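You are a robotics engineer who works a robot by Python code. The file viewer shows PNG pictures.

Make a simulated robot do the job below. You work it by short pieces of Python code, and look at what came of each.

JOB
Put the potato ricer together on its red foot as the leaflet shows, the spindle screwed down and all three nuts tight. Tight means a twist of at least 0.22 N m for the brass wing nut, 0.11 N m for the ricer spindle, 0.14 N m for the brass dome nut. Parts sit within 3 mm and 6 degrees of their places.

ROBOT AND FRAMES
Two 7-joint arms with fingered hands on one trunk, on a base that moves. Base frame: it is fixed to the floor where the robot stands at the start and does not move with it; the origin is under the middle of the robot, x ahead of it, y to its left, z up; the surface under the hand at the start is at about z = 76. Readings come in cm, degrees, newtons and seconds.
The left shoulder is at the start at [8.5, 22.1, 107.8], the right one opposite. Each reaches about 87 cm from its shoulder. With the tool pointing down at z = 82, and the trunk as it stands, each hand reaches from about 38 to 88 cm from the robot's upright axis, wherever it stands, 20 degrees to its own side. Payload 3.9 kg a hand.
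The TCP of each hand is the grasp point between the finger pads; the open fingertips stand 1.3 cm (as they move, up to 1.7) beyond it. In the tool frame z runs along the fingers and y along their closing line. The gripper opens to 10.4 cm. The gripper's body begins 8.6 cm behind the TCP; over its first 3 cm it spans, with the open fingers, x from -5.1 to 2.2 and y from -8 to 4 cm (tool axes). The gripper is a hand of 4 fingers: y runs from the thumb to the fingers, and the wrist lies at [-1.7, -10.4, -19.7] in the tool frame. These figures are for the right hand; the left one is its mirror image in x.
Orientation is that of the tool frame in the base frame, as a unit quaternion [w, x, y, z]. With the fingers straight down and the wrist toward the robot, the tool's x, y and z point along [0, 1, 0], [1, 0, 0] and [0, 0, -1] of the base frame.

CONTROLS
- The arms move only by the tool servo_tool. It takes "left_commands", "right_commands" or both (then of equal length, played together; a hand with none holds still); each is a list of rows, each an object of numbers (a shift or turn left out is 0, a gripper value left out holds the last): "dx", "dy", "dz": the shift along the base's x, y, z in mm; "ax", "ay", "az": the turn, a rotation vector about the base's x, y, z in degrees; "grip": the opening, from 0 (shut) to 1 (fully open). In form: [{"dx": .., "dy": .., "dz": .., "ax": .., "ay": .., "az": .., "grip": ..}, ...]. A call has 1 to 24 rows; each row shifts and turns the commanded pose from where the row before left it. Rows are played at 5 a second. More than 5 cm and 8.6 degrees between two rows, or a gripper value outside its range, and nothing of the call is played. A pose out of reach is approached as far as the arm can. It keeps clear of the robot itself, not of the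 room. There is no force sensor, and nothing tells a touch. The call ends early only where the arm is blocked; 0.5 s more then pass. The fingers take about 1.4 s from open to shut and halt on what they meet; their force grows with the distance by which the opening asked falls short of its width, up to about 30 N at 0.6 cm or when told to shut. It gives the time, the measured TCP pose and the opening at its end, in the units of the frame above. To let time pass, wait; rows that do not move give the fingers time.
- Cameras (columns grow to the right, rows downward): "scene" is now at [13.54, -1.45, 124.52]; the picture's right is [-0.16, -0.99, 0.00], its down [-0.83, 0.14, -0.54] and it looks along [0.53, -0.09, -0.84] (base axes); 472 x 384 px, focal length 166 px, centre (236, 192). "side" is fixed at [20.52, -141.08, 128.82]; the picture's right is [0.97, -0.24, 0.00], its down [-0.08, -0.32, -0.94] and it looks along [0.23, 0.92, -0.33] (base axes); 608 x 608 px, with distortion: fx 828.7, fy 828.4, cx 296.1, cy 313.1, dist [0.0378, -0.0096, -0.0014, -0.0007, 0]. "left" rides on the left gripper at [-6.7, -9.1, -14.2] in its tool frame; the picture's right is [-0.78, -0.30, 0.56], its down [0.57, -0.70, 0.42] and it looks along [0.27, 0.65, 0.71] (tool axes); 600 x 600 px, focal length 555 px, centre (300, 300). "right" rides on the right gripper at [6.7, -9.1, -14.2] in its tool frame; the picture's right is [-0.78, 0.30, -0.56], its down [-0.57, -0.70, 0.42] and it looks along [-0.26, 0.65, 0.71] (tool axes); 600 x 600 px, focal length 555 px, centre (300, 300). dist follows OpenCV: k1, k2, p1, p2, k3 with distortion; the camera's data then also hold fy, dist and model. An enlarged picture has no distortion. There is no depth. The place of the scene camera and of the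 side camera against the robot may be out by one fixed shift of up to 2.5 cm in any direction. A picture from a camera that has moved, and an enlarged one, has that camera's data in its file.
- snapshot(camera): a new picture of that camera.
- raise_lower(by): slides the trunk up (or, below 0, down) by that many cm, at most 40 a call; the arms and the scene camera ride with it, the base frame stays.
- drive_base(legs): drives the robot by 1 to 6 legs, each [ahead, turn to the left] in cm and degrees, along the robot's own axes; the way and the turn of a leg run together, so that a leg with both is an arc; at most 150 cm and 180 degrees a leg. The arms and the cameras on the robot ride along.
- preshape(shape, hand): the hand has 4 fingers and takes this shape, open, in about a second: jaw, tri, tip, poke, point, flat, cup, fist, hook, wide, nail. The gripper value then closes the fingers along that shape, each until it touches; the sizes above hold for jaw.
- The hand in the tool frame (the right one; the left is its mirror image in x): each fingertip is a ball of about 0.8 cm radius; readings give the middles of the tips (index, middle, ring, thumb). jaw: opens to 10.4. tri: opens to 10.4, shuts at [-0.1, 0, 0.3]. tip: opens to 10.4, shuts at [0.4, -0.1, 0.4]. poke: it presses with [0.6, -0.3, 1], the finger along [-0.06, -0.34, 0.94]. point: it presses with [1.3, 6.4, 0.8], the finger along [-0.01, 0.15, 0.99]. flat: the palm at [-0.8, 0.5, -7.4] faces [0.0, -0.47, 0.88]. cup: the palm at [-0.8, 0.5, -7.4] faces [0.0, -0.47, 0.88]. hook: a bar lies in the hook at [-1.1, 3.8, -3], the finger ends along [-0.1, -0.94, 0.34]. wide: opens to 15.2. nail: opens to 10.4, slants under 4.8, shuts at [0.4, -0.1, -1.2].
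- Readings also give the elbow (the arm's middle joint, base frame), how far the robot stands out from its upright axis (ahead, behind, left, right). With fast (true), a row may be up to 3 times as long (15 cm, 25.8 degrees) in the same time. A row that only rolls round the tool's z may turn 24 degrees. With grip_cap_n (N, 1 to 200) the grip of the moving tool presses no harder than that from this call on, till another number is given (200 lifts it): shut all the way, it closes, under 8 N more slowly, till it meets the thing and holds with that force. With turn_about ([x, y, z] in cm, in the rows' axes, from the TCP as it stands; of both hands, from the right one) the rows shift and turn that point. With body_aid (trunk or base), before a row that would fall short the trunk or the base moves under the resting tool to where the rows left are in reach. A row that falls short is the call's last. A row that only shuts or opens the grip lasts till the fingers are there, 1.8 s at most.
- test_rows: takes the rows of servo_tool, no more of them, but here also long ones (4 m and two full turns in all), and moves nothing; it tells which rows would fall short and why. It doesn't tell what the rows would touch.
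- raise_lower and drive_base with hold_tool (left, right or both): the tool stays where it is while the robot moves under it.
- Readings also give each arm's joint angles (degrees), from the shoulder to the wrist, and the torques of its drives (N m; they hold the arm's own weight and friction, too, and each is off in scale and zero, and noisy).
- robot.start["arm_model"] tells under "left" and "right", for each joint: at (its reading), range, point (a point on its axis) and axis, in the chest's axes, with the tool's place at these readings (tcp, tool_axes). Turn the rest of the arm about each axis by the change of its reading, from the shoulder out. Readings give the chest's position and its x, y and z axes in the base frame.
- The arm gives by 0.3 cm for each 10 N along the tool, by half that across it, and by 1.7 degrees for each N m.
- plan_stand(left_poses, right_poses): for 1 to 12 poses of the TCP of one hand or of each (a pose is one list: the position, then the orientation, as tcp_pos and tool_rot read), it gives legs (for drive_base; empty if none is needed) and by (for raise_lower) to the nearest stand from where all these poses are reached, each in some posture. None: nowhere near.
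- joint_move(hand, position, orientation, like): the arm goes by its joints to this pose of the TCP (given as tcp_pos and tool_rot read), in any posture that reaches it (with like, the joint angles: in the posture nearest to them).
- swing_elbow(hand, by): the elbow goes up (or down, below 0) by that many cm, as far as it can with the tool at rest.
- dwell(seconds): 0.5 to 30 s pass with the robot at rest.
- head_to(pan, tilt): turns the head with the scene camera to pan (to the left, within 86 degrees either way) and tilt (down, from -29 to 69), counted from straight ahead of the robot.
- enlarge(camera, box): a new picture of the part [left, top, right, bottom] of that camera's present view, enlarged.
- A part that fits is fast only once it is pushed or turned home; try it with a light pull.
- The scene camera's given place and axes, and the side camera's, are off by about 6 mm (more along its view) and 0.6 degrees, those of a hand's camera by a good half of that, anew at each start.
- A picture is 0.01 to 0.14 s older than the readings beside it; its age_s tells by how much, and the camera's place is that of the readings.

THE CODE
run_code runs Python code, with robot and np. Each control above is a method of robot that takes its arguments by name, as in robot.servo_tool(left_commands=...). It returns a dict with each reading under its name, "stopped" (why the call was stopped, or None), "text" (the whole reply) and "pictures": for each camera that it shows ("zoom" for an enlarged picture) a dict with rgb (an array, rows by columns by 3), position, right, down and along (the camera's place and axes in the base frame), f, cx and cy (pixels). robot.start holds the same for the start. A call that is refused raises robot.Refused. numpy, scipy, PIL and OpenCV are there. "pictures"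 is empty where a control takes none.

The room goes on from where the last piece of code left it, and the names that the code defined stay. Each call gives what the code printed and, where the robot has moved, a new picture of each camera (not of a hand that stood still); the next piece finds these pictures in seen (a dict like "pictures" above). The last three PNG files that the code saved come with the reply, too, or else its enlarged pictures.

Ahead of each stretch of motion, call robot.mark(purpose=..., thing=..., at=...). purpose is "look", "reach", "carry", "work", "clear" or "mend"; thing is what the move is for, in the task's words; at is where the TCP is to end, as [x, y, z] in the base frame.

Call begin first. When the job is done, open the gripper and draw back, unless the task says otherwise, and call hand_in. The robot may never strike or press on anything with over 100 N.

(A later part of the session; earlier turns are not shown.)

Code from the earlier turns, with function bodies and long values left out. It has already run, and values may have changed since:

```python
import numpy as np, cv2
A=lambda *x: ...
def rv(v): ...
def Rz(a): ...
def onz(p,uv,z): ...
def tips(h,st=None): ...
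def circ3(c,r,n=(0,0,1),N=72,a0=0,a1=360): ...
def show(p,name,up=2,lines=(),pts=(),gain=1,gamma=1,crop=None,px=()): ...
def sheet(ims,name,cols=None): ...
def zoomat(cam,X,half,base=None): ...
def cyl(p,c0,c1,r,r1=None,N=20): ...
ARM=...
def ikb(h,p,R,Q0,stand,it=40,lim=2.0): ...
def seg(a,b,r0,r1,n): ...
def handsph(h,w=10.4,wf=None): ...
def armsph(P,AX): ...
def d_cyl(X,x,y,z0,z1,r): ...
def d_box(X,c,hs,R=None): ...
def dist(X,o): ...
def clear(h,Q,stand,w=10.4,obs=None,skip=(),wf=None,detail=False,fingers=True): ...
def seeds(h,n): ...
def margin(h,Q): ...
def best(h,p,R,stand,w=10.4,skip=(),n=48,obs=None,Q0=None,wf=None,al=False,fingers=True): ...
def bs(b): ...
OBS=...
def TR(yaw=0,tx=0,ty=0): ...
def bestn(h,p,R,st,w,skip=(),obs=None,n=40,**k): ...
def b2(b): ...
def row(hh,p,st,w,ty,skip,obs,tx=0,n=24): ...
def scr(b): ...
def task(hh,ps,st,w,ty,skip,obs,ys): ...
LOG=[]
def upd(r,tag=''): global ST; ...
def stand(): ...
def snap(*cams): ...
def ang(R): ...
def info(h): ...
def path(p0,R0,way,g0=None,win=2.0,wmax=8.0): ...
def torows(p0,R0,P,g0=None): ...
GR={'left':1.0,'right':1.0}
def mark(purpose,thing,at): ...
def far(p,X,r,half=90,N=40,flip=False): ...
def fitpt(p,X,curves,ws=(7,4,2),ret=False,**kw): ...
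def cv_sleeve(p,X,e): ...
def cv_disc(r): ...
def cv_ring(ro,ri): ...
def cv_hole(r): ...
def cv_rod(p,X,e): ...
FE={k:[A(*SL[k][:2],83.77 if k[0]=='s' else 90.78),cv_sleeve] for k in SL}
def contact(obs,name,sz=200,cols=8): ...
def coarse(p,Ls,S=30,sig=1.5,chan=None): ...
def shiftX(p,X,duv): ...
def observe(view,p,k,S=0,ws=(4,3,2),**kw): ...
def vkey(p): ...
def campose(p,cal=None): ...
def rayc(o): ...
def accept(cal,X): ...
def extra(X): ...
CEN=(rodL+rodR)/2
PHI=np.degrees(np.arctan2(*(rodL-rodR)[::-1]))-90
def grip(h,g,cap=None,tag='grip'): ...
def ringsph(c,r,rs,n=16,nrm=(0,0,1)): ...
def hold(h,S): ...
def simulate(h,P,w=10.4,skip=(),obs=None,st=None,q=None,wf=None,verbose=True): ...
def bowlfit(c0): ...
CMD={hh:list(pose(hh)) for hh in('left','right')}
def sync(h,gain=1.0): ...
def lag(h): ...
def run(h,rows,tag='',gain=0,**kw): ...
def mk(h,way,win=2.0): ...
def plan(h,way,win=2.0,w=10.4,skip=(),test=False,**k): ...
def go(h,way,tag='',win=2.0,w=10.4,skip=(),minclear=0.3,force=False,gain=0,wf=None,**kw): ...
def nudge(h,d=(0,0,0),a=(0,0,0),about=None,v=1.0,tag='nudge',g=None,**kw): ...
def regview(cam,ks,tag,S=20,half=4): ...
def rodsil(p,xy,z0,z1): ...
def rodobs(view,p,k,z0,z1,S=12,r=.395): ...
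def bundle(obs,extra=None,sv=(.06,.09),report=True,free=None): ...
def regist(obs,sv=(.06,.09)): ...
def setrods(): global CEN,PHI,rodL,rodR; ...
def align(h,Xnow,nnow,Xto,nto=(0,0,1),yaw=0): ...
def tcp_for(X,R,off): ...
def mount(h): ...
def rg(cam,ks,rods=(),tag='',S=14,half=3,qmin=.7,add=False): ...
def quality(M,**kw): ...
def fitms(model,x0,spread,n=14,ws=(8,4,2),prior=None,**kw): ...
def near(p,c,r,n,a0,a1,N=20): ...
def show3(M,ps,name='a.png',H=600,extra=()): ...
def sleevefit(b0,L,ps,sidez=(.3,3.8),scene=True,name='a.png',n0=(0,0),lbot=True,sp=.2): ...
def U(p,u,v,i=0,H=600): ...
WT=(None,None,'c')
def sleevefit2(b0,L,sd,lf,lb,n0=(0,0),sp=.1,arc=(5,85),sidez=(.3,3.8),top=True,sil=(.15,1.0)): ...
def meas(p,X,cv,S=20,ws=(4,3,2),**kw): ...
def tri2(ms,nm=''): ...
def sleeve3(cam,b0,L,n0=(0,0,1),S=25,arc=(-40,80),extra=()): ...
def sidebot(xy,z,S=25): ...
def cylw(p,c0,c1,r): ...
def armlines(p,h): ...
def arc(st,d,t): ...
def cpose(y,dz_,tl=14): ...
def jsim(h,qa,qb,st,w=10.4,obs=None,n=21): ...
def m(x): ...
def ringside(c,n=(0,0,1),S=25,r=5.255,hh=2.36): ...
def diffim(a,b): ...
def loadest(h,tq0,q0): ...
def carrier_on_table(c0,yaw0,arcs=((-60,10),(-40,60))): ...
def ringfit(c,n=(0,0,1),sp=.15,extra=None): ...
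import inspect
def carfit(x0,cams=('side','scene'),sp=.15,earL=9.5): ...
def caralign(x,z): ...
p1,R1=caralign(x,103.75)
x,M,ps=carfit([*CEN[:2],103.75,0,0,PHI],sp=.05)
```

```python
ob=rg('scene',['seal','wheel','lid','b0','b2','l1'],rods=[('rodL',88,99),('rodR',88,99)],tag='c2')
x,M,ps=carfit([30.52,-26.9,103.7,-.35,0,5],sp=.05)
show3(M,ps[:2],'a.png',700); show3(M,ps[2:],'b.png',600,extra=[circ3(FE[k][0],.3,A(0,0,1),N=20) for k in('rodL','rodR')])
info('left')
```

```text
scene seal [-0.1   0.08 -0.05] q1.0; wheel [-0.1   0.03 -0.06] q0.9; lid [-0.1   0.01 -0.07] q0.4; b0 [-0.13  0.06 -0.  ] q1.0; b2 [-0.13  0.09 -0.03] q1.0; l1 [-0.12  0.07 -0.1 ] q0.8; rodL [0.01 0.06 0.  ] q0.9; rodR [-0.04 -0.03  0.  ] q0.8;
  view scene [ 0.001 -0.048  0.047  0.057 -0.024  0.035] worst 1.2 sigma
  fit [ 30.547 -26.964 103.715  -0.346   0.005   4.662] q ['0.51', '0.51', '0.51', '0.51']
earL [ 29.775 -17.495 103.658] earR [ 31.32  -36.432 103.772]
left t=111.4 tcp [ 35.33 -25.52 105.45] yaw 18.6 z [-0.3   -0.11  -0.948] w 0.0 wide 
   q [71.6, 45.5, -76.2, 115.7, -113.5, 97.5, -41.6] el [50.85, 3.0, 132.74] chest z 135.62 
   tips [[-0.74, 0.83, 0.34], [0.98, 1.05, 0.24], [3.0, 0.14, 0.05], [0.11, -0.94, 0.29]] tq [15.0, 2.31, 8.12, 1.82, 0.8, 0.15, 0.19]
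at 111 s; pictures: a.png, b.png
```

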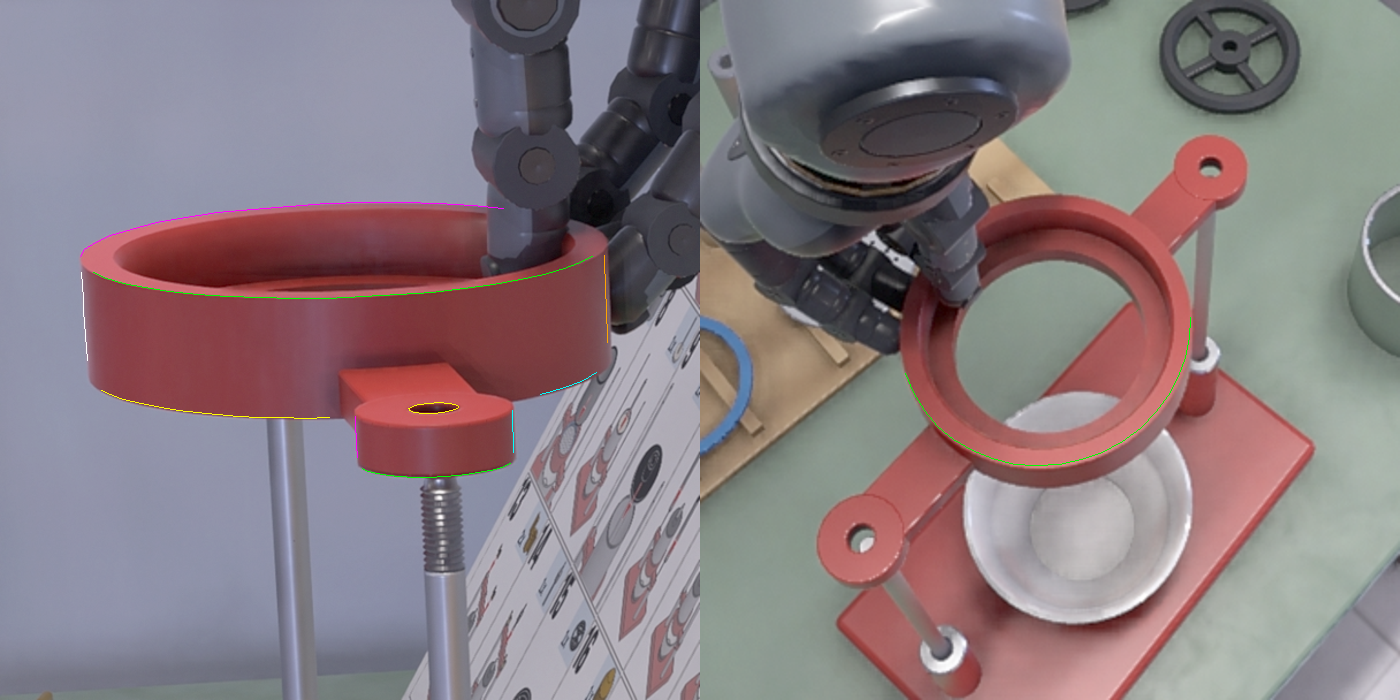

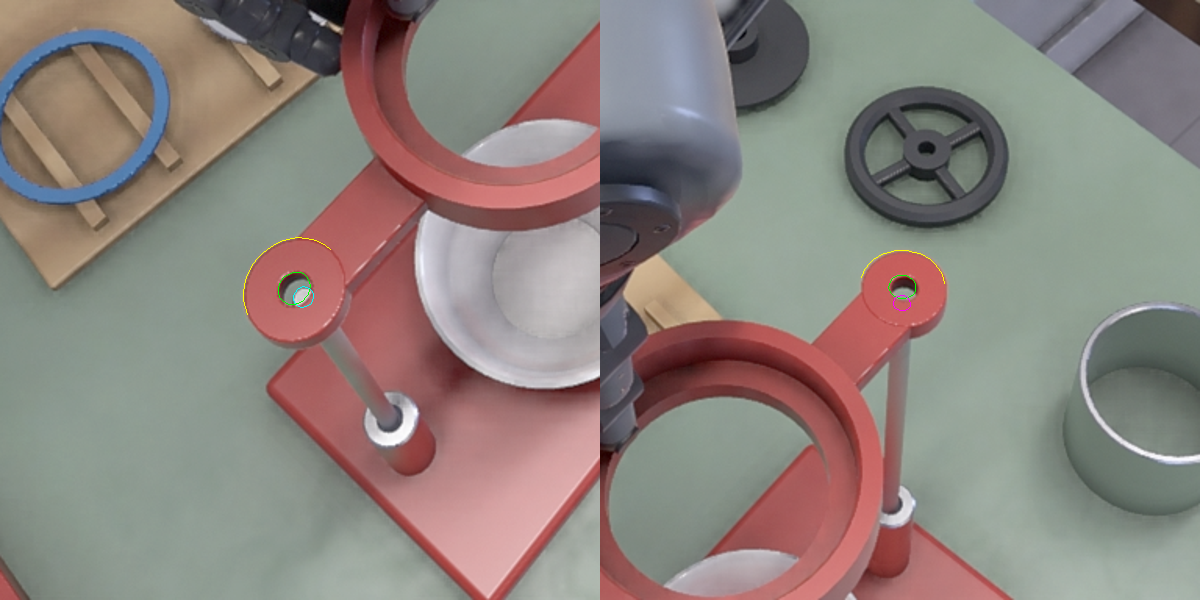

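```python
p1,R1=caralign(x,103.6)
go('left',[dict(p=p1,R=R1,v=.5),dict(p=p1-A(0,0,2.5),v=.5)],w=1,win=0,skip=('rodL','rodR'),force=True)
snap('scene','left','side')
ob=rg('scene',['seal','wheel','b0','b2','l1'],rods=[('rodL',88,97),('rodR',88,97)],tag='c2')
x,M,ps=carfit([*CEN[:2],101.1,0,0,PHI],sp=.05)
show3(M,ps[:2],'a.png',700)
info('left')
```

```text
sim: rows 6 min clear 10.4 rodL at row 6.0 end clear 10.4 rodL min margin 17 max err 0.00 q end [  70.   43.  -79.  113. -116.   96.  -41.]  held: rodL -1.7@2.5, rodR -1.6@2.5, sL 15.2@6.0
  [] lag [-0.05  0.05  0.12] [-0.13 -0.08 -0.25] w 0.0
   scene seal [-0.1   0.07 -0.05] q1.0; wheel [-0.09  0.03 -0.06] q0.9; b0 [-0.13  0.06 -0.  ] q1.0; b2 [-0.13  0.08 -0.03] q1.0; l1 [-0.12  0.07 -0.1 ] q0.8; rodL [0.01 0.06 0.  ] q0.8; rodR [-0.04 -0.03  0.  ] q0.8;
  view scene [-0.001 -0.043  0.044  0.057 -0.024  0.033] worst 1.2 sigma
  fit [ 30.547 -27.103 101.117   0.67    0.035   4.812] q ['0.50', '0.50', '0.50', '0.50']
earL [ 29.75  -17.637 101.228] earR [ 31.343 -36.569 101.006]
left t=113.1 tcp [ 35.28 -25.66 102.94] yaw 18.6 z [-0.299 -0.101 -0.949] w 0.0 wide 
   q [70.0, 43.8, -78.5, 113.5, -116.1, 95.8, -41.6] el [50.44, 2.25, 131.66] chest z 135.62 
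   tips [[-0.74, 0.83, 0.34], [0.98, 1.05, 0.24], [3.0, 0.14, 0.05], [0.01, -0.91, 0.37]] tq [14.95, 3.25, 7.92, 2.35, 0.8, 0.08, 0.19]
at 113 s; pictures: scene, left, side, a.png
```

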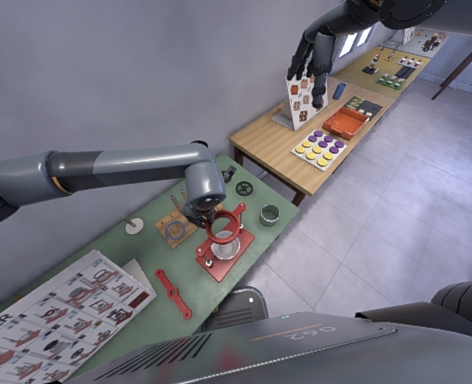

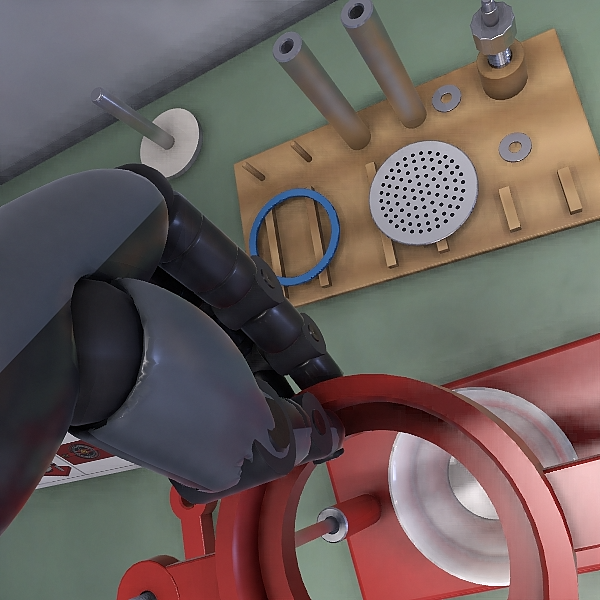

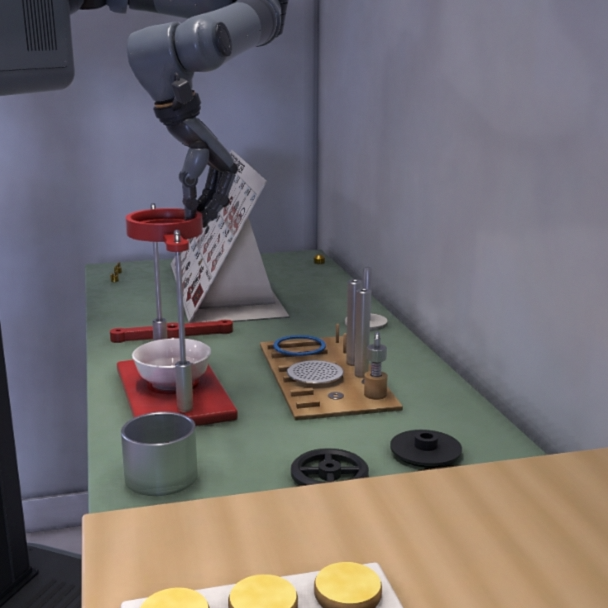

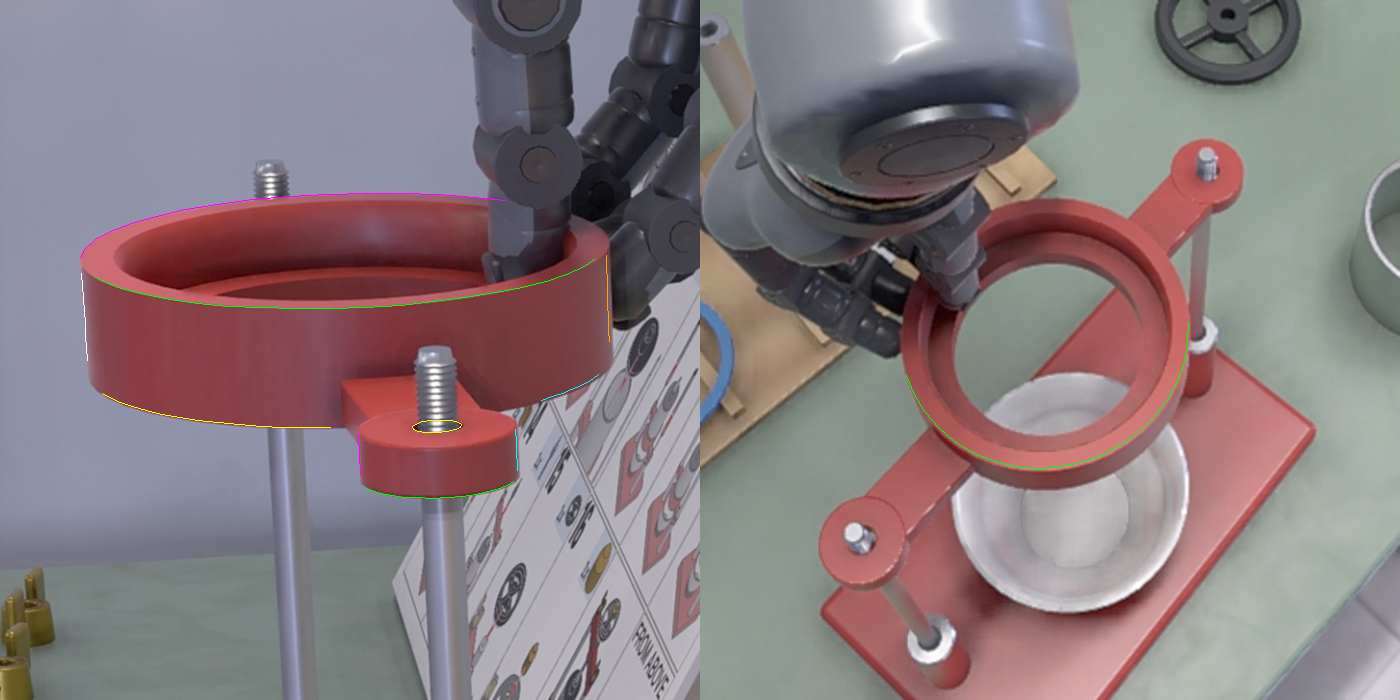

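```python
hold('left',None)
p1,R1=caralign(x*A(1,1,1,.7,1,1) if False else np.array([x[0],x[1],x[2],x[3]*.7,x[4],x[5]]),99.6)
way=[dict(p=p1,R=R1,v=1.5),dict(p=p1-A(0,0,10.6),v=2)]
plan('left',way+[dict(p=p1-A(0,0,14.75),v=1.5)],w=1,win=0)
go('left',way,w=1,win=0)
snap('scene','left','side')
info('left')
```

```text
sim: rows 10 min clear 1.0 rodR at row 10.0 end clear 1.0 rodR min margin 20 max err 0.01 q end [  58.   34.  -89.   96. -132.   81.  -42.] 
sim: rows 7 min clear 3.3 rodR at row 7.0 end clear 3.3 rodR min margin 20 max err 0.01 q end [  61.   37.  -87.  102. -128.   85.  -41.] 
  [] lag [ 0.16 -0.07  0.11] [-0.09 -0.1   0.11] w 0.0
left t=115.7 tcp [ 35.51 -25.7   90.8 ] yaw 18.8 z [-0.297 -0.11  -0.948] w 0.0 wide 
   q [61.7, 37.0, -87.6, 102.0, -128.1, 84.8, -41.1] el [48.69, 1.66, 126.21] chest z 135.62 
   tips [[-0.74, 0.83, 0.34], [0.98, 1.05, 0.24], [3.0, 0.14, 0.05], [0.04, -0.93, 0.25]] tq [15.28, 2.09, 7.57, 2.76, 0.49, 0.31, 0.26]
at 116 s; pictures: scene, left, side
```

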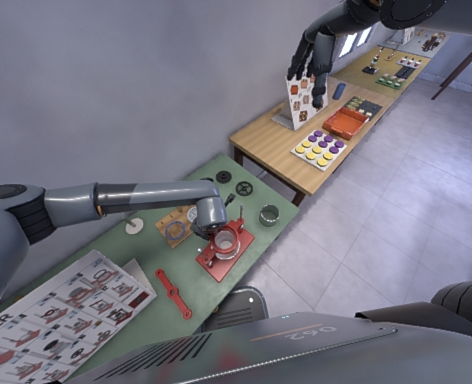

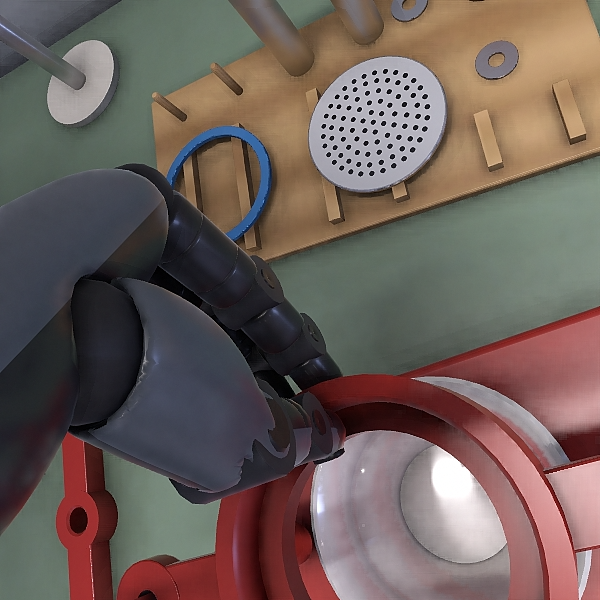

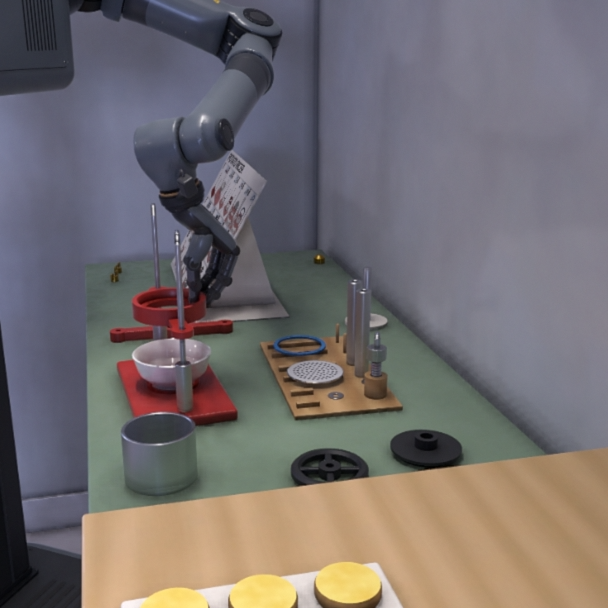

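```python
pc,Rc=CMD['left']
go('left',[dict(p=pc+A(-.1,0.03,-3.3),v=1.7),dict(p=pc+A(-.12,0.03,-4.2),v=.5)],w=1,win=0)
snap('scene','left','side')
zs=zoomat('side',A(*CEN[:2],85),8)
cc=A(*CEN[:2],84.88); up=A(0,0,1)
L=[circ3(cc,5.255,up),circ3(cc+up*2.37,5.255,up),circ3(A(*FE['rodR'][0][:2],84.88),1.47,up),circ3(A(*FE['rodR'][0][:2],85.88),1.47,up)]
sheet([show(zs,None,700/608,L,gamma=.7),show(zs,None,700/608,gamma=.7)],'a.png')
info('left')
```

```text
sim: rows 4 min clear 1.0 rodR at row 4.0 end clear 1.0 rodR min margin 31 max err 0.01 q end [  59.   33.  -90.   96. -131.   81.  -41.] 
  [] lag [-0.    0.05  0.11] [-0.12 -0.11 -0.05] w 0.0
left t=117.3 tcp [ 35.23 -25.55  86.6 ] yaw 18.6 z [-0.297 -0.11  -0.948] w 0.0 wide 
   q [57.9, 33.8, -89.2, 96.3, -132.2, 81.5, -41.7] el [47.41, 1.22, 123.75] chest z 135.72 
   tips [[-0.74, 0.83, 0.34], [0.98, 1.05, 0.24], [3.0, 0.14, 0.05], [-0.06, -0.93, 0.31]] tq [12.78, 1.38, 5.99, 4.34, 0.93, 0.03, 0.14]
at 117 s; pictures: scene, left, side, a.png
```

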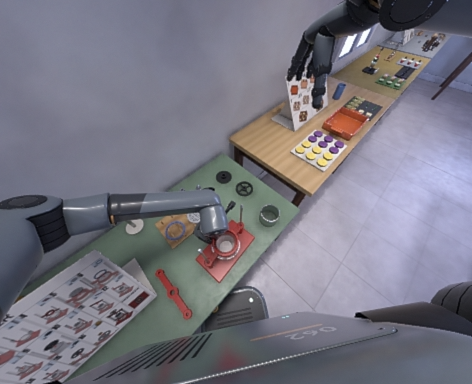

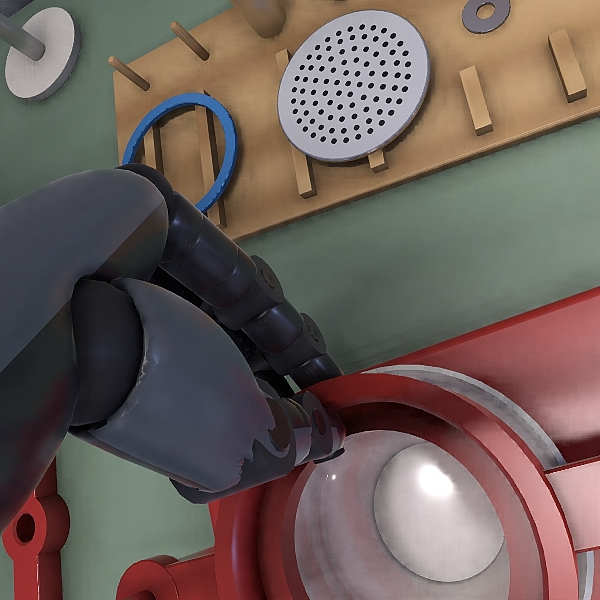

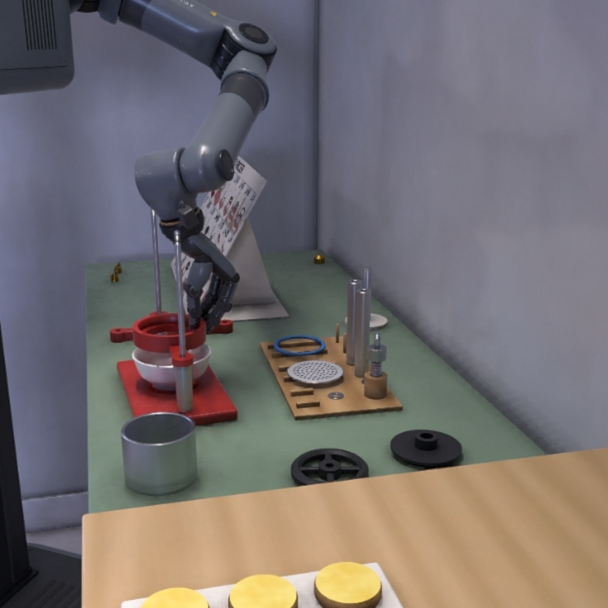

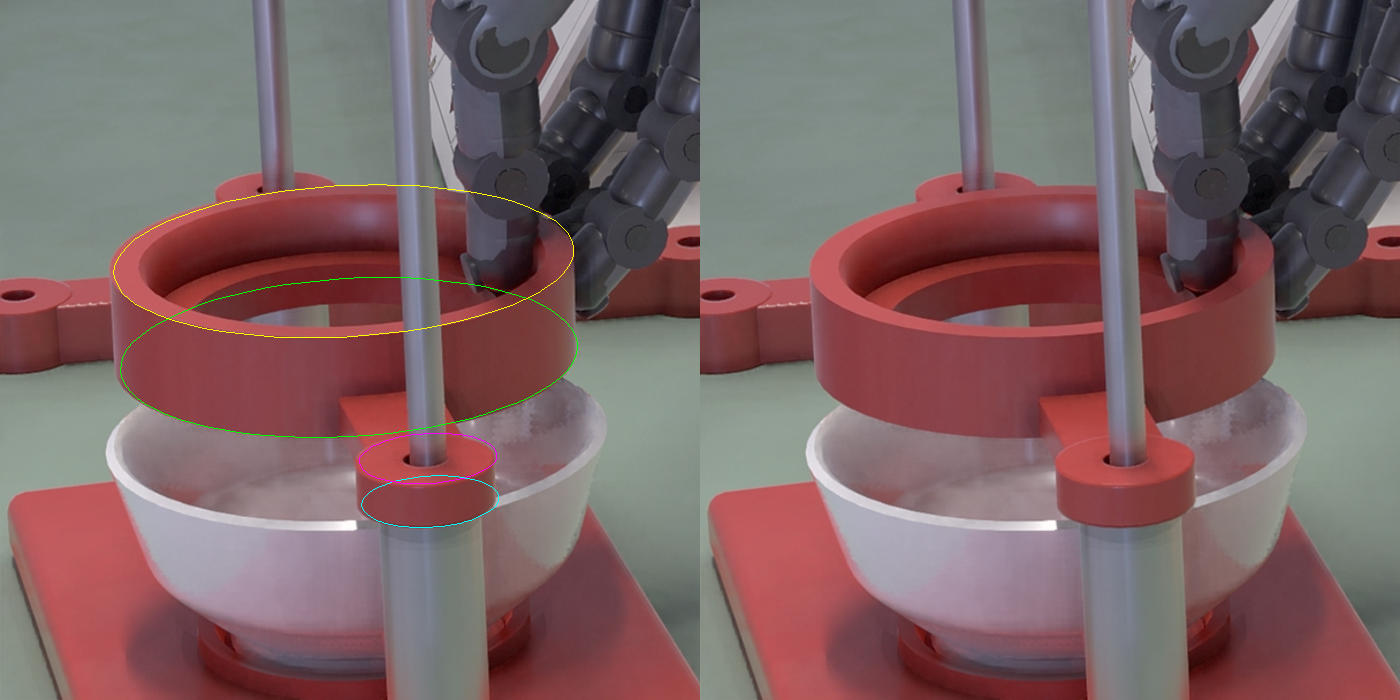

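```python
ob=rg('left',['sieve','w2','seal'],tag='c3')
ob=rg('scene',['wheel','b0','b2','l1','l2','lid','cup'],tag='c3')
zl=zoomat('left',A(52.5,-23,77.8),11)
zs=zoomat('side',A(52.5,-23,77.8),10)
up=A(0,0,1)
G=[np.array([[x,-40,77.65],[x,-8,77.65]]) for x in (46,48,50,52,54,56,58)]+[np.array([[44,y,77.65],[60,y,77.65]]) for y in range(-36,-9,2)]
sheet([show(zl,None,800/600,gamma=.7),show(zs,None,800/608,gamma=.7)],'a.png')
print(FE['sieve'],FE['seal']); print(OBS['sieve'],OBS['seal'],OBS['board'],OBS['l1'],OBS['spindle'])
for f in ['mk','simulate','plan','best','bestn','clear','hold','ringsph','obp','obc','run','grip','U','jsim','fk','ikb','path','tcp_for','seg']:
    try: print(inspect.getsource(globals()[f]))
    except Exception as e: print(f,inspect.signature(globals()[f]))
```

```text
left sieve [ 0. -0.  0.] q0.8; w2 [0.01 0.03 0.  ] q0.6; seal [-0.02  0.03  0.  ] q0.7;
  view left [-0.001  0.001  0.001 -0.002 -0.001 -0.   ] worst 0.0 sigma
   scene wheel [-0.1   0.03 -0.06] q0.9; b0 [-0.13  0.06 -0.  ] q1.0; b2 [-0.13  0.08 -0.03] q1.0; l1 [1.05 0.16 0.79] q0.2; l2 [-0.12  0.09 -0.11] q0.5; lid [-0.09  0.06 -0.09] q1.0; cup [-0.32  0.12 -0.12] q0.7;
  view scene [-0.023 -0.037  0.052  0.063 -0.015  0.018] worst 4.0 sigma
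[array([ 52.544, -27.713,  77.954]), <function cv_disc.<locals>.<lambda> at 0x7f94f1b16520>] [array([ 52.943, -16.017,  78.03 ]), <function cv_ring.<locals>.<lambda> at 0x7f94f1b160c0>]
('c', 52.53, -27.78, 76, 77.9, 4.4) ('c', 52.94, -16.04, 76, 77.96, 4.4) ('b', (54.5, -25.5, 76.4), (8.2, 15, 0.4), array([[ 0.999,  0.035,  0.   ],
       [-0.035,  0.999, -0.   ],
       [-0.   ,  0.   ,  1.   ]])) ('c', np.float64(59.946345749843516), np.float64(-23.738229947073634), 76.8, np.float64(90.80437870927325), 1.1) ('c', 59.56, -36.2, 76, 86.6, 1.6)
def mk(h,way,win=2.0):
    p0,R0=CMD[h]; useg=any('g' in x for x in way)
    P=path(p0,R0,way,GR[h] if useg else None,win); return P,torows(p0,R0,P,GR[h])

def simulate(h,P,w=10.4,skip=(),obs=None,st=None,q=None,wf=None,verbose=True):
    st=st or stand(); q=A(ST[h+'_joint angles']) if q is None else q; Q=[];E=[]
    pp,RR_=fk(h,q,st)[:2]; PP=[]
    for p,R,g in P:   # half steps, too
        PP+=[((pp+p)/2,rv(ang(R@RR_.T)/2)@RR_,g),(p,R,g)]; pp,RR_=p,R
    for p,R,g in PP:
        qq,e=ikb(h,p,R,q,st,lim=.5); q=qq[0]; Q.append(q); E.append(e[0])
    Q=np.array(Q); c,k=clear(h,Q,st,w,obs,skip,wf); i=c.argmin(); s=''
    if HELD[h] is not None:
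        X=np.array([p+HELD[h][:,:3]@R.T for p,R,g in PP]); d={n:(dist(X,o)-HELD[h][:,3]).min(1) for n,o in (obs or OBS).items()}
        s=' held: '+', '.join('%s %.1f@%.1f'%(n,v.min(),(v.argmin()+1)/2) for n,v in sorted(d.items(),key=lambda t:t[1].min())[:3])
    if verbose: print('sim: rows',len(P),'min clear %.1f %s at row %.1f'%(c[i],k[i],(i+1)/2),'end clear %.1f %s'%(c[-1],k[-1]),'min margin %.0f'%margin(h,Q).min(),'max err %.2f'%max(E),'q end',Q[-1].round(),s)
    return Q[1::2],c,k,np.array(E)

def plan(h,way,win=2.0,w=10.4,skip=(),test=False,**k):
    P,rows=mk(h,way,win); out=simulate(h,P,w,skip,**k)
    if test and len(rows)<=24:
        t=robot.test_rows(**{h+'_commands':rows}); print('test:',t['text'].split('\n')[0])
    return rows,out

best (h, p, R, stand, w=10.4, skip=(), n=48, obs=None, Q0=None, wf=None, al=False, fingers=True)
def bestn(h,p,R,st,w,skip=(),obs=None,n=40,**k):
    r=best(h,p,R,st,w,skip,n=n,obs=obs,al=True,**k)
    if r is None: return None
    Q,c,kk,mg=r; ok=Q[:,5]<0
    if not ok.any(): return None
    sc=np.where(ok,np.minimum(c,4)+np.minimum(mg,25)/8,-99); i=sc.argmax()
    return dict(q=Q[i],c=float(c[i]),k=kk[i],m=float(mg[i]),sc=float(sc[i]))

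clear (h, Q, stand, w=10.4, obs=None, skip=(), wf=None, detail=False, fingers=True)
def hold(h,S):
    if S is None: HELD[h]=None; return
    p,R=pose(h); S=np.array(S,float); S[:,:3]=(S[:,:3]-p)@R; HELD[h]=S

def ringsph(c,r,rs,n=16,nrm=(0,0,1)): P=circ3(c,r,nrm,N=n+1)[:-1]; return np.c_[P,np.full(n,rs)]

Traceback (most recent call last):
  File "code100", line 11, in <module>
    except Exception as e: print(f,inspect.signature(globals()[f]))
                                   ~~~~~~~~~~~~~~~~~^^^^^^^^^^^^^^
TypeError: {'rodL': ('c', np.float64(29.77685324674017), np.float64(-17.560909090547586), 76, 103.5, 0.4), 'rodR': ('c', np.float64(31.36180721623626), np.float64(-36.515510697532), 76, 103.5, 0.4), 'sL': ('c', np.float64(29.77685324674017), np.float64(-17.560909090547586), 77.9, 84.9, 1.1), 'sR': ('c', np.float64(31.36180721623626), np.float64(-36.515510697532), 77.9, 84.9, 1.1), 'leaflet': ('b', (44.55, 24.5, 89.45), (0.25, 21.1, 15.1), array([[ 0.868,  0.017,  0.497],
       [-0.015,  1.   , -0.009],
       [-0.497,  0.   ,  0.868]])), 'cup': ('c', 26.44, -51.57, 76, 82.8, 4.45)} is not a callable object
at 117 s; pictures: a.png
```

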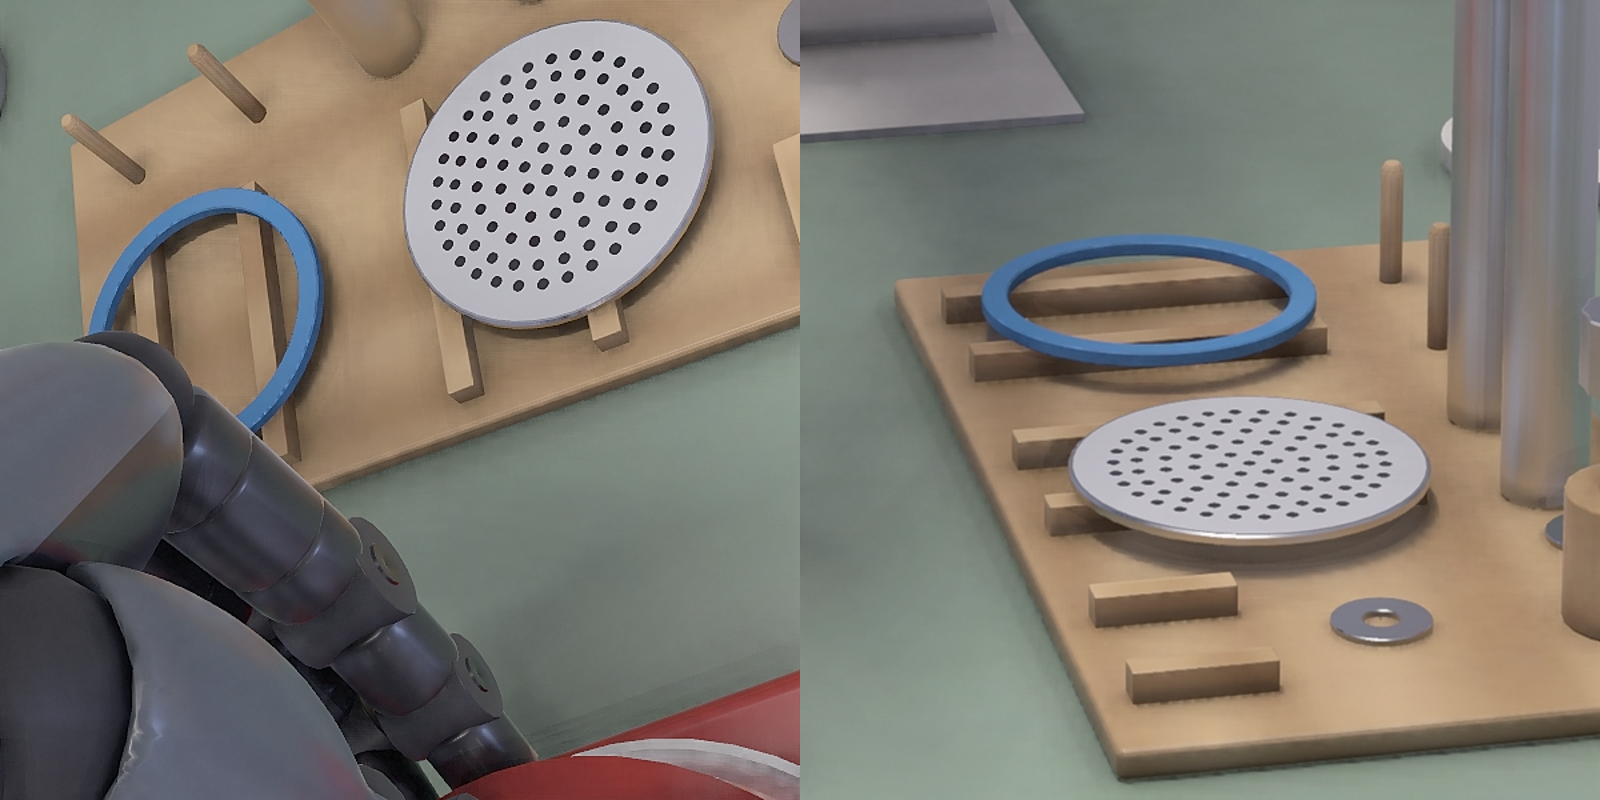

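```python
k_=600/800
for nm,uv in dict(Anear=(459,391),Afar=(412,103),Bnear=(608,335),S2far=(246,186),S2near=(277,440),S1=(148,262),S1b=(150,325),sh=(790,143)).items():
    print(nm,onz(zl,A(*uv)*k_,77.65))
k_=608/800
for nm,uv in dict(S1l=(145,291),S2l=(172,346),S2r=(524,324),Al=(215,434),Ar=(582,405),Bl=(247,498),Cl=(291,590),Cr=(435,577),Dl=(329,666),Dr=(477,653)).items():
    print(nm,onz(zs,A(*uv)*k_,77.65))
print(WT)
```

```text
Anear [ 47.522 -23.816  77.65 ]
Afar [ 56.925 -24.204  77.65 ]
Bnear [ 47.416 -28.101  77.65 ]
S2far [ 57.038 -18.245  77.65 ]
S2near [ 48.261 -17.971  77.65 ]
S1 [ 56.137 -14.199  77.65 ]
S1b [ 53.873 -13.981  77.65 ]
sh [ 50.465 -33.604  77.65 ]
S1l [ 47.914 -13.675  77.65 ]
S2l [ 47.774 -17.742  77.65 ]
S2r [ 57.045 -18.427  77.65 ]
Al [ 47.56  -23.815  77.65 ]
Ar [ 56.941 -24.177  77.65 ]
Bl [ 47.432 -27.932  77.65 ]
Cl [ 47.216 -33.438  77.65 ]
Cr [ 50.64  -33.527  77.65 ]
Dl [ 47.086 -37.674  77.65 ]
Dr [ 50.487 -37.805  77.65 ]
(None, None, 'c')
at 117 s; pictures: none, as the robot has not moved
```

```python
Rb=Rz(-2.3)
for nm,cx,cy,hl in(('rA',52.25,-24.0,4.75),('rB',52.15,-28.15,4.75),('rS1',52.55,-13.9,4.75),('rS2',52.4,-18.05,4.75),('rC',48.93,-33.5,1.75),('rD',48.8,-37.73,1.75)):
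    OBS[nm]=('b',(cx,cy,77.26),(hl,.26,.4),Rb)
OBS['carrier']=('c',CEN[0],CEN[1],84.88,87.25,5.26)
OBS['ears']=('b',(CEN[0],CEN[1],85.38),(1.47,11,.5),Rz(PHI))
OBS['sieve']=('c',52.544,-27.713,77.65,77.95,4.38); OBS['seal']=('c',52.943,-16.017,77.65,78.03,4.39)
# tips seen so far in tri
for e in LOG[-400:]:
    pass
print(type(LOG[-1]), LOG[-1] if not isinstance(LOG[-1],dict) else list(LOG[-1].keys()))
st=stand(); print(st)
pc,Rc=CMD['left']
for yaw in(-90,-80,-70,-60,-45):
    Rg=TR(yaw); pg=A(52.544,-27.713,78.5)
    way=[dict(p=pc+A(.8,.3,5),v=2),dict(p=A(45,-27,95),R=TR((yaw+18)/2,-6)),dict(p=pg+A(0,0,10),R=Rg),dict(p=pg,v=2)]
    print(yaw); rows,out=plan('left',way,w=9.6,skip=('carrier','ears','sieve'),wf=WT)
    Q=out[0]; print('   ',clear('left',Q[-1:],st,9.6,None,('sieve','board','rA','rB','rC','seal'),WT))
```

```text
<class 'tuple'> ('', {'stopped': None, 'text': "time: 117.3\nleft_tcp_pos: [35.23, -25.55, 86.6]\nleft_tool_rot: [-0.09, 0.575, 0.802, -0.133]\nleft_width: 0.0\nleft_shape: wide\nleft_fingertips: [[-0.74, 0.83, 0.34], [0.98, 1.05, 0.24], [3.0, 0.14, 0.05], [-0.06, -0.93, 0.31]]\nleft_joint angles: [57.9, 33.8, -89.2, 96.3, -132.2, 81.5, -41.7]\nleft_joint torques: [12.78, 1.38, 5.99, 4.34, 0.93, 0.03, 0.14]\nleft_elbow: [47.41, 1.22, 123.75]\nright_tcp_pos: [30.47, -53.69, 133.92]\nright_tool_rot: [-0.001, 0.89, 0.456, 0.0]\nright_width: 10.38\nright_shape: jaw\nright_fingertips: [[1.28, 5.85, 0.24], [-1.13, 6.02, 0.33], [-3.5, 5.99, -0.02], [-0.06, -5.98, 0.13]]\nright_joint angles: [85.4, 99.5, -60.3, 134.7, 86.0, -74.0, 60.6]\nright_joint torques: [10.11, 2.93, 8.58, -4.15, -1.31, 0.39, 0.05]\nright_elbow: [-13.28, -54.0, 146.71]\nleft joints allow a turn about the tool's z of: [220.0, -290.0]\ntrunk travel left (down, up): [-81.1, 12.9]\nrobot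 x, y, heading: [2.48, -5.26, -35.7]\nstands out: [58.8, 23.5, 38.6, 55.8]\nchest position: [2.18, -5.39, 135.72]\nchest axes: [[0.8129, -0.5825, -0.0006], [0.5825, 0.8129, 0.0], [0.0004, -0.0004, 1.0]]\nhead pan, tilt: [-9.4, 57.2]", 'time': 117.3, 'left_tcp_pos': [35.23, -25.55, 86.6], 'left_tool_rot': [-0.09, 0.575, 0.802, -0.133], 'left_width': 0.0, 'left_shape': 'wide', 'left_fingertips': [[-0.74, 0.83, 0.34], [0.98, 1.05, 0.24], [3.0, 0.14, 0.05], [-0.06, -0.93, 0.31]], 'left_joint angles': [57.9, 33.8, -89.2, 96.3, -132.2, 81.5, -41.7], 'left_joint torques': [12.78, 1.38, 5.99, 4.34, 0.93, 0.03, 0.14], 'left_elbow': [47.41, 1.22, 123.75], 'right_tcp_pos': [30.47, -53.69, 133.92], 'right_tool_rot': [-0.001, 0.89, 0.456, 0.0], 'right_width': 10.38, 'right_shape': 'jaw', 'right_fingertips': [[1.28, 5.85, 0.24], [-1.13, 6.02, 0.33], [-3.5, 5.99, -0.02], [-0.06, -5.98, 0.13]], 'right_joint angles': [85.4, 99.5, -60.3, 134.7, 86.0, -74.0, 60.6], 'right_joint torques': [10.11, 2.93, 8.58, -4.15, -1.31, 0.39, 0.05], 'right_elbow': [-13.28, -54.0, 146.71], "left joints allow a turn about the tool's z of": [220.0, -290.0], 'trunk travel left (down, up)': [-81.1, 12.9], 'robot x, y, heading': [2.48, -5.26, -35.7], 'stands out': [58.8, 23.5, 38.6, 55.8], 'chest position': [2.18, -5.39, 135.72], 'chest axes': [[0.8129, -0.5825, -0.0006], [0.5825, 0.8129, 0.0], [0.0004, -0.0004, 1.0]], 'head pan, tilt': [-9.4, 57.2]})
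(2.33, -5.324999999999999, np.float64(-35.6242594359405), 135.72)
-90
sim: rows 24 min clear -0.0 rC at row 24.0 end clear -0.0 rC min margin 5 max err 0.01 q end [  73.   31. -124.   64. -159.   -7. -104.] 
    (array([1.137]), ['l1'])
-80
sim: rows 23 min clear 0.5 board at row 23.0 end clear 0.5 board min margin 8 max err 0.01 q end [  71.   34. -120.   67. -156.    2. -103.] 
    (array([1.105]), ['l2'])
-70
sim: rows 22 min clear 0.5 board at row 22.0 end clear 0.5 board min margin 8 max err 0.01 q end [  68.   36. -115.   71. -156.   11.  -99.] 
    (array([0.638]), ['l2'])
-60
sim: rows 21 min clear 0.2 rA at row 21.0 end clear 0.2 rA min margin 7 max err 0.01 q end [  66.   37. -110.   73. -157.   20.  -93.] 
    (array([0.342]), ['l2'])
-45
sim: rows 19 min clear -0.2 rA at row 19.0 end clear -0.2 rA min margin 7 max err 0.01 q end [  64.   36. -107.   75. -157.   33.  -84.] 
    (array([0.542]), ['l2'])
at 117 s; pictures: none, as the robot has not moved
```

```python
for yaw in(70,80,90,100,110):
    Rg=TR(yaw); pg=A(52.544,-27.713,78.5)
    way=[dict(p=pc+A(.8,.3,5),v=2),dict(p=A(45,-27,97),R=TR((yaw+18)/2-10,-6)),dict(p=pg+A(0,0,10),R=Rg),dict(p=pg,v=2)]
    print(yaw); rows,out=plan('left',way,w=9.6,skip=('carrier','ears','sieve'),wf=WT)
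    Q=out[0]; print('   ',clear('left',Q[-1:],st,9.6,None,('sieve','board','rA','rB','rC','seal'),WT))
seenw=set()
for t,r_ in LOG:
    if r_.get('left_shape')=='tri':
        k=round(r_['left_width'],1)
        if k not in seenw: seenw.add(k); print(r_['left_width'],r_['left_fingertips'])
print(ARM['left'].keys(), ARM['left'].get('lo'),ARM['left'].get('hi'),ARM['left'].get('rng'))
```

```text
70
sim: rows 18 min clear 0.2 rC at row 18.0 end clear 0.2 rC min margin 0 max err 0.47 q end [  58.   -7.  -43.    3. -164.   81.  -43.] 
    (array([1.369]), ['table'])
80
sim: rows 19 min clear 0.1 seal at row 19.0 end clear 0.1 seal min margin 0 max err 1.34 q end [  53.   -2.  -40.   15. -164.   88.  -36.] 
    (array([1.525]), ['table'])
90
sim: rows 20 min clear -0.1 seal at row 20.0 end clear -0.1 seal min margin 0 max err 2.84 q end [  47.    2.  -37.   26. -164.   95.  -28.] 
    (array([1.419]), ['rS2'])
100
sim: rows 21 min clear -0.0 seal at row 21.0 end clear -0.0 seal min margin 0 max err 9.86 q end [  53.   -1.  -29.   12. -164.   90.  -23.] 
    (array([1.76]), ['table'])
110
sim: rows 22 min clear 0.5 seal at row 21.5 end clear 2.2 rA min margin 0 max err 12.16 q end [  61.   -4.  -21.    2. -164.   87.  -18.] 
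    (array([3.897]), ['table'])
10.09 [[-1.21, 5.83, 0.32], [1.09, 6.0, 0.46], [2.99, -0.69, -5.09], [-0.11, -5.96, 0.13]]
4.27 [[-0.87, 2.78, 0.32], [1.1, 2.76, 0.35], [3.0, -0.71, -5.55], [0.0, -2.97, 0.26]]
1.49 [[-0.77, 1.35, 0.42], [1.07, 1.39, 0.34], [3.0, -0.71, -5.55], [-0.01, -1.75, 0.29]]
1.19 [[-0.79, 1.36, 0.41], [1.15, 1.45, 0.54], [2.98, -0.48, -6.48], [-0.04, -1.62, 0.3]]
1.11 [[-0.82, 1.12, 0.29], [1.13, 1.42, 0.32], [2.98, -0.48, -6.48], [-0.04, -1.62, 0.3]]
4.25 [[-0.87, 2.85, 0.41], [1.09, 3.02, 0.43], [2.94, -0.7, -5.38], [0.01, -3.1, 0.32]]
0.97 [[-0.78, 1.15, 0.54], [1.13, 1.4, 0.46], [2.94, -0.7, -5.38], [0.01, -1.78, 0.41]]
4.0 [[-0.87, 2.75, 0.47], [1.1, 2.75, 0.44], [2.95, -0.71, -5.55], [0.08, -2.85, 0.13]]
dict_keys(['at', 'rng', 'pt', 'ax', 'tcp', 'R']) None None [[ -66.  170.]
 [ -23.  147.]
 [-147.  147.]
 [   2.  144.]
 [-164.  164.]
 [-115.  115.]
 [-172.  172.]]
at 117 s; pictures: none, as the robot has not moved
```

```python
yaw=-79; Rg=TR(yaw); pg=A(52.544,-27.713,78.5)
way=[dict(p=pc+A(.8,.3,5),v=2),dict(p=A(45,-27,93),R=TR((yaw+18)/2,-6)),dict(p=pg+A(0,0,7),R=Rg),dict(p=pg,v=2)]
rows,out=plan('left',way,w=9.6,skip=('carrier','ears','sieve'),wf=WT,test=True)
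print(out[0].round())
# round trip
way_rt=way+[dict(p=pg+A(0,0,6)),dict(p=A(42,-27,94),R=TR(-50)),dict(p=A(*CEN[:2],92),R=TR(-15)),dict(p=A(*CEN[:2],88.4))]
for yy in(-45,-30,-15,0):
    way_rt[-2]['R']=TR(yy); print(yy); rows,out=plan('left',way_rt,w=9.6,skip=('carrier','ears','sieve'),wf=WT)
print(out[0][len(out[0])//2:].round())
```

```text
sim: rows 21 min clear 0.5 board at row 21.0 end clear 0.5 board min margin 2 max err 0.01 q end [  71.   34. -120.   69. -162.    4.  -96.] 
test: every row is in reach
[[  58.   34.  -89.   97. -132.   82.  -42.]
 [  59.   35.  -88.   99. -130.   83.  -42.]
 [  61.   37.  -87.  101. -129.   84.  -42.]
 [  63.   38.  -88.  103. -130.   85.  -45.]
 [  65.   39.  -89.  105. -133.   84.  -48.]
 [  67.   40.  -92.  106. -137.   82.  -52.]
 [  69.   41.  -94.  107. -141.   80.  -56.]
 [  70.   42.  -96.  109. -145.   78.  -60.]
 [  72.   43.  -99.  110. -149.   75.  -63.]
 [  74.   45. -101.  111. -154.   71.  -67.]
 [  75.   47. -103.  110. -157.   64.  -71.]
 [  76.   48. -106.  108. -158.   54.  -77.]
 [  77.   49. -109.  104. -158.   44.  -82.]
 [  78.   48. -112.   99. -158.   33.  -87.]
 [  80.   46. -116.   93. -157.   22.  -92.]
 [  82.   43. -121.   87. -156.   12.  -95.]
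 [  81.   40. -123.   81. -157.    7.  -95.]
 [  78.   38. -122.   77. -159.    5.  -96.]
 [  74.   36. -121.   73. -160.    5.  -96.]
 [  72.   34. -120.   70. -161.    4.  -96.]
 [  71.   34. -120.   69. -162.    4.  -96.]]
-45
sim: rows 30 min clear 0.5 rodL at row 28.5 end clear 0.6 rodL min margin 3 max err 0.01 q end [  70.   30. -106.  113. -159.   73.  -68.] 
-30
sim: rows 30 min clear 1.0 l2 at row 18.5 end clear 2.1 rodL min margin 3 max err 0.01 q end [  68.   26. -103.  109. -155.   83.  -59.] 
-15
sim: rows 32 min clear 1.0 l2 at row 20.0 end clear 3.4 rodL min margin 3 max err 0.01 q end [  65.   22. -100.  105. -151.   92.  -50.] 
0
sim: rows 34 min clear 1.0 l2 at row 19.5 end clear 4.1 rodL min margin 3 max err 0.01 q end [  63.   19.  -96.   99. -146.   98.  -42.] 
[[  79.   38. -123.   79. -158.    6.  -95.]
 [  76.   37. -121.   75. -160.    5.  -96.]
 [  74.   35. -120.   72. -161.    4.  -96.]
 [  75.   37. -121.   75. -160.    5.  -96.]
 [  80.   40. -122.   83. -157.    9.  -95.]
 [  82.   45. -119.   93. -154.   19.  -94.]
 [  82.   48. -114.  102. -153.   32.  -91.]
 [  82.   49. -110.  110. -152.   44.  -85.]
 [  81.   47. -107.  114. -151.   56.  -79.]
 [  79.   44. -104.  115. -150.   66.  -72.]
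 [  76.   39. -102.  115. -149.   74.  -66.]
 [  74.   35. -100.  113. -148.   82.  -60.]
 [  71.   30.  -98.  111. -146.   89.  -54.]
 [  68.   26.  -96.  108. -145.   96.  -48.]
 [  66.   22.  -95.  104. -144.   99.  -44.]
 [  64.   19.  -96.  100. -145.   99.  -42.]
 [  63.   19.  -96.   99. -146.   98.  -42.]]
at 117 s; pictures: scene, side
```

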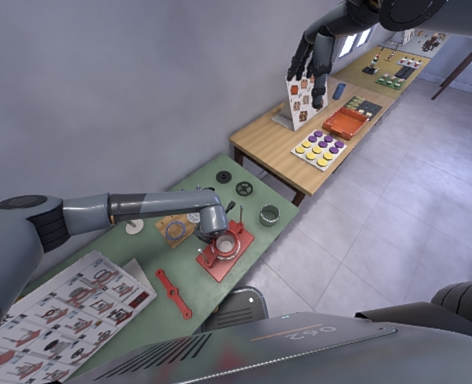

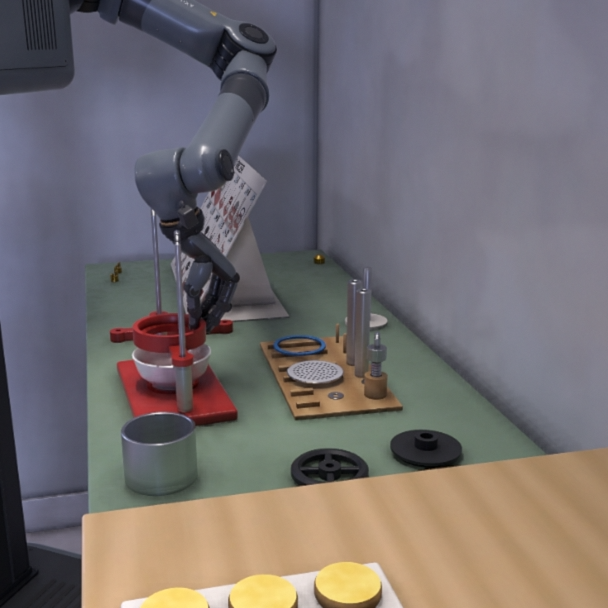

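```python
pc,Rc=CMD['left']
mark('clear','red carrier ring',list(pc+A(.8,.3,5)))
grip('left',.14)
go('left',[dict(p=pc+A(.1,0,2),v=1.2),dict(p=pc+A(1.2,.3,5.5),v=2)],w=2.5,win=1,skip=('carrier','ears'))
yaw=-79; Rg=TR(yaw); pg=A(52.544,-27.713,78.5)
mark('reach','sieve disc',list(pg))
upd(robot.preshape(shape='tri',hand='left')); GR['left']=1.0
way=[dict(p=A(45,-27,94),R=TR((yaw+18)/2,-6),g=.95),dict(p=pg+A(0,0,7),R=Rg,g=.92),dict(p=pg+A(0,0,2.5),v=2,g=.92)]
go('left',way,w=10,skip=('sieve',),wf=WT,gain=.5)
info('left'); print(tips('left'))
snap('scene','left','side')
```

```text
[grip] lag [-0.05  0.    0.06] [-0.12 -0.11 -0.05] w 2.3
sim: rows 5 min clear 1.1 rodR at row 0.5 end clear 4.6 rodL min margin 30 max err 0.01 q end [  62.   39.  -86.  103. -127.   85.  -43.] 
  [] lag [-0.    0.14 -0.08] [-0.12 -0.11 -0.05] w 2.24
sim: rows 18 min clear 1.0 l2 at row 17.0 end clear 1.0 l2 min margin 5 max err 0.01 q end [  75.   36. -121.   74. -159.    5.  -97.] 
  [] lag [-0.02  0.04  0.1 ] [ 0.    0.   -0.45] w 9.29
left t=125.5 tcp [ 52.52 -27.67  81.1 ] yaw -79.4 z [ 0.  0. -1.] w 9.29 tri 
   q [74.6, 37.2, -120.6, 72.6, -148.7, 2.8, -108.3] el [49.54, -0.25, 130.96] chest z 135.69 
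   tips [[-1.14, 5.15, 0.51], [1.11, 5.58, 0.49], [2.98, -0.67, -5.4], [-0.01, -5.6, 0.15]] tq [15.69, 4.9, 3.98, -1.35, 0.16, -0.19, 0.1]
[[ 52.343 -32.942  80.59 ]
 [ 54.633 -32.952  80.61 ]
 [ 55.327 -26.465  86.5  ]
 [ 51.484 -22.167  80.95 ]]
at 126 s; pictures: scene, left, side
```

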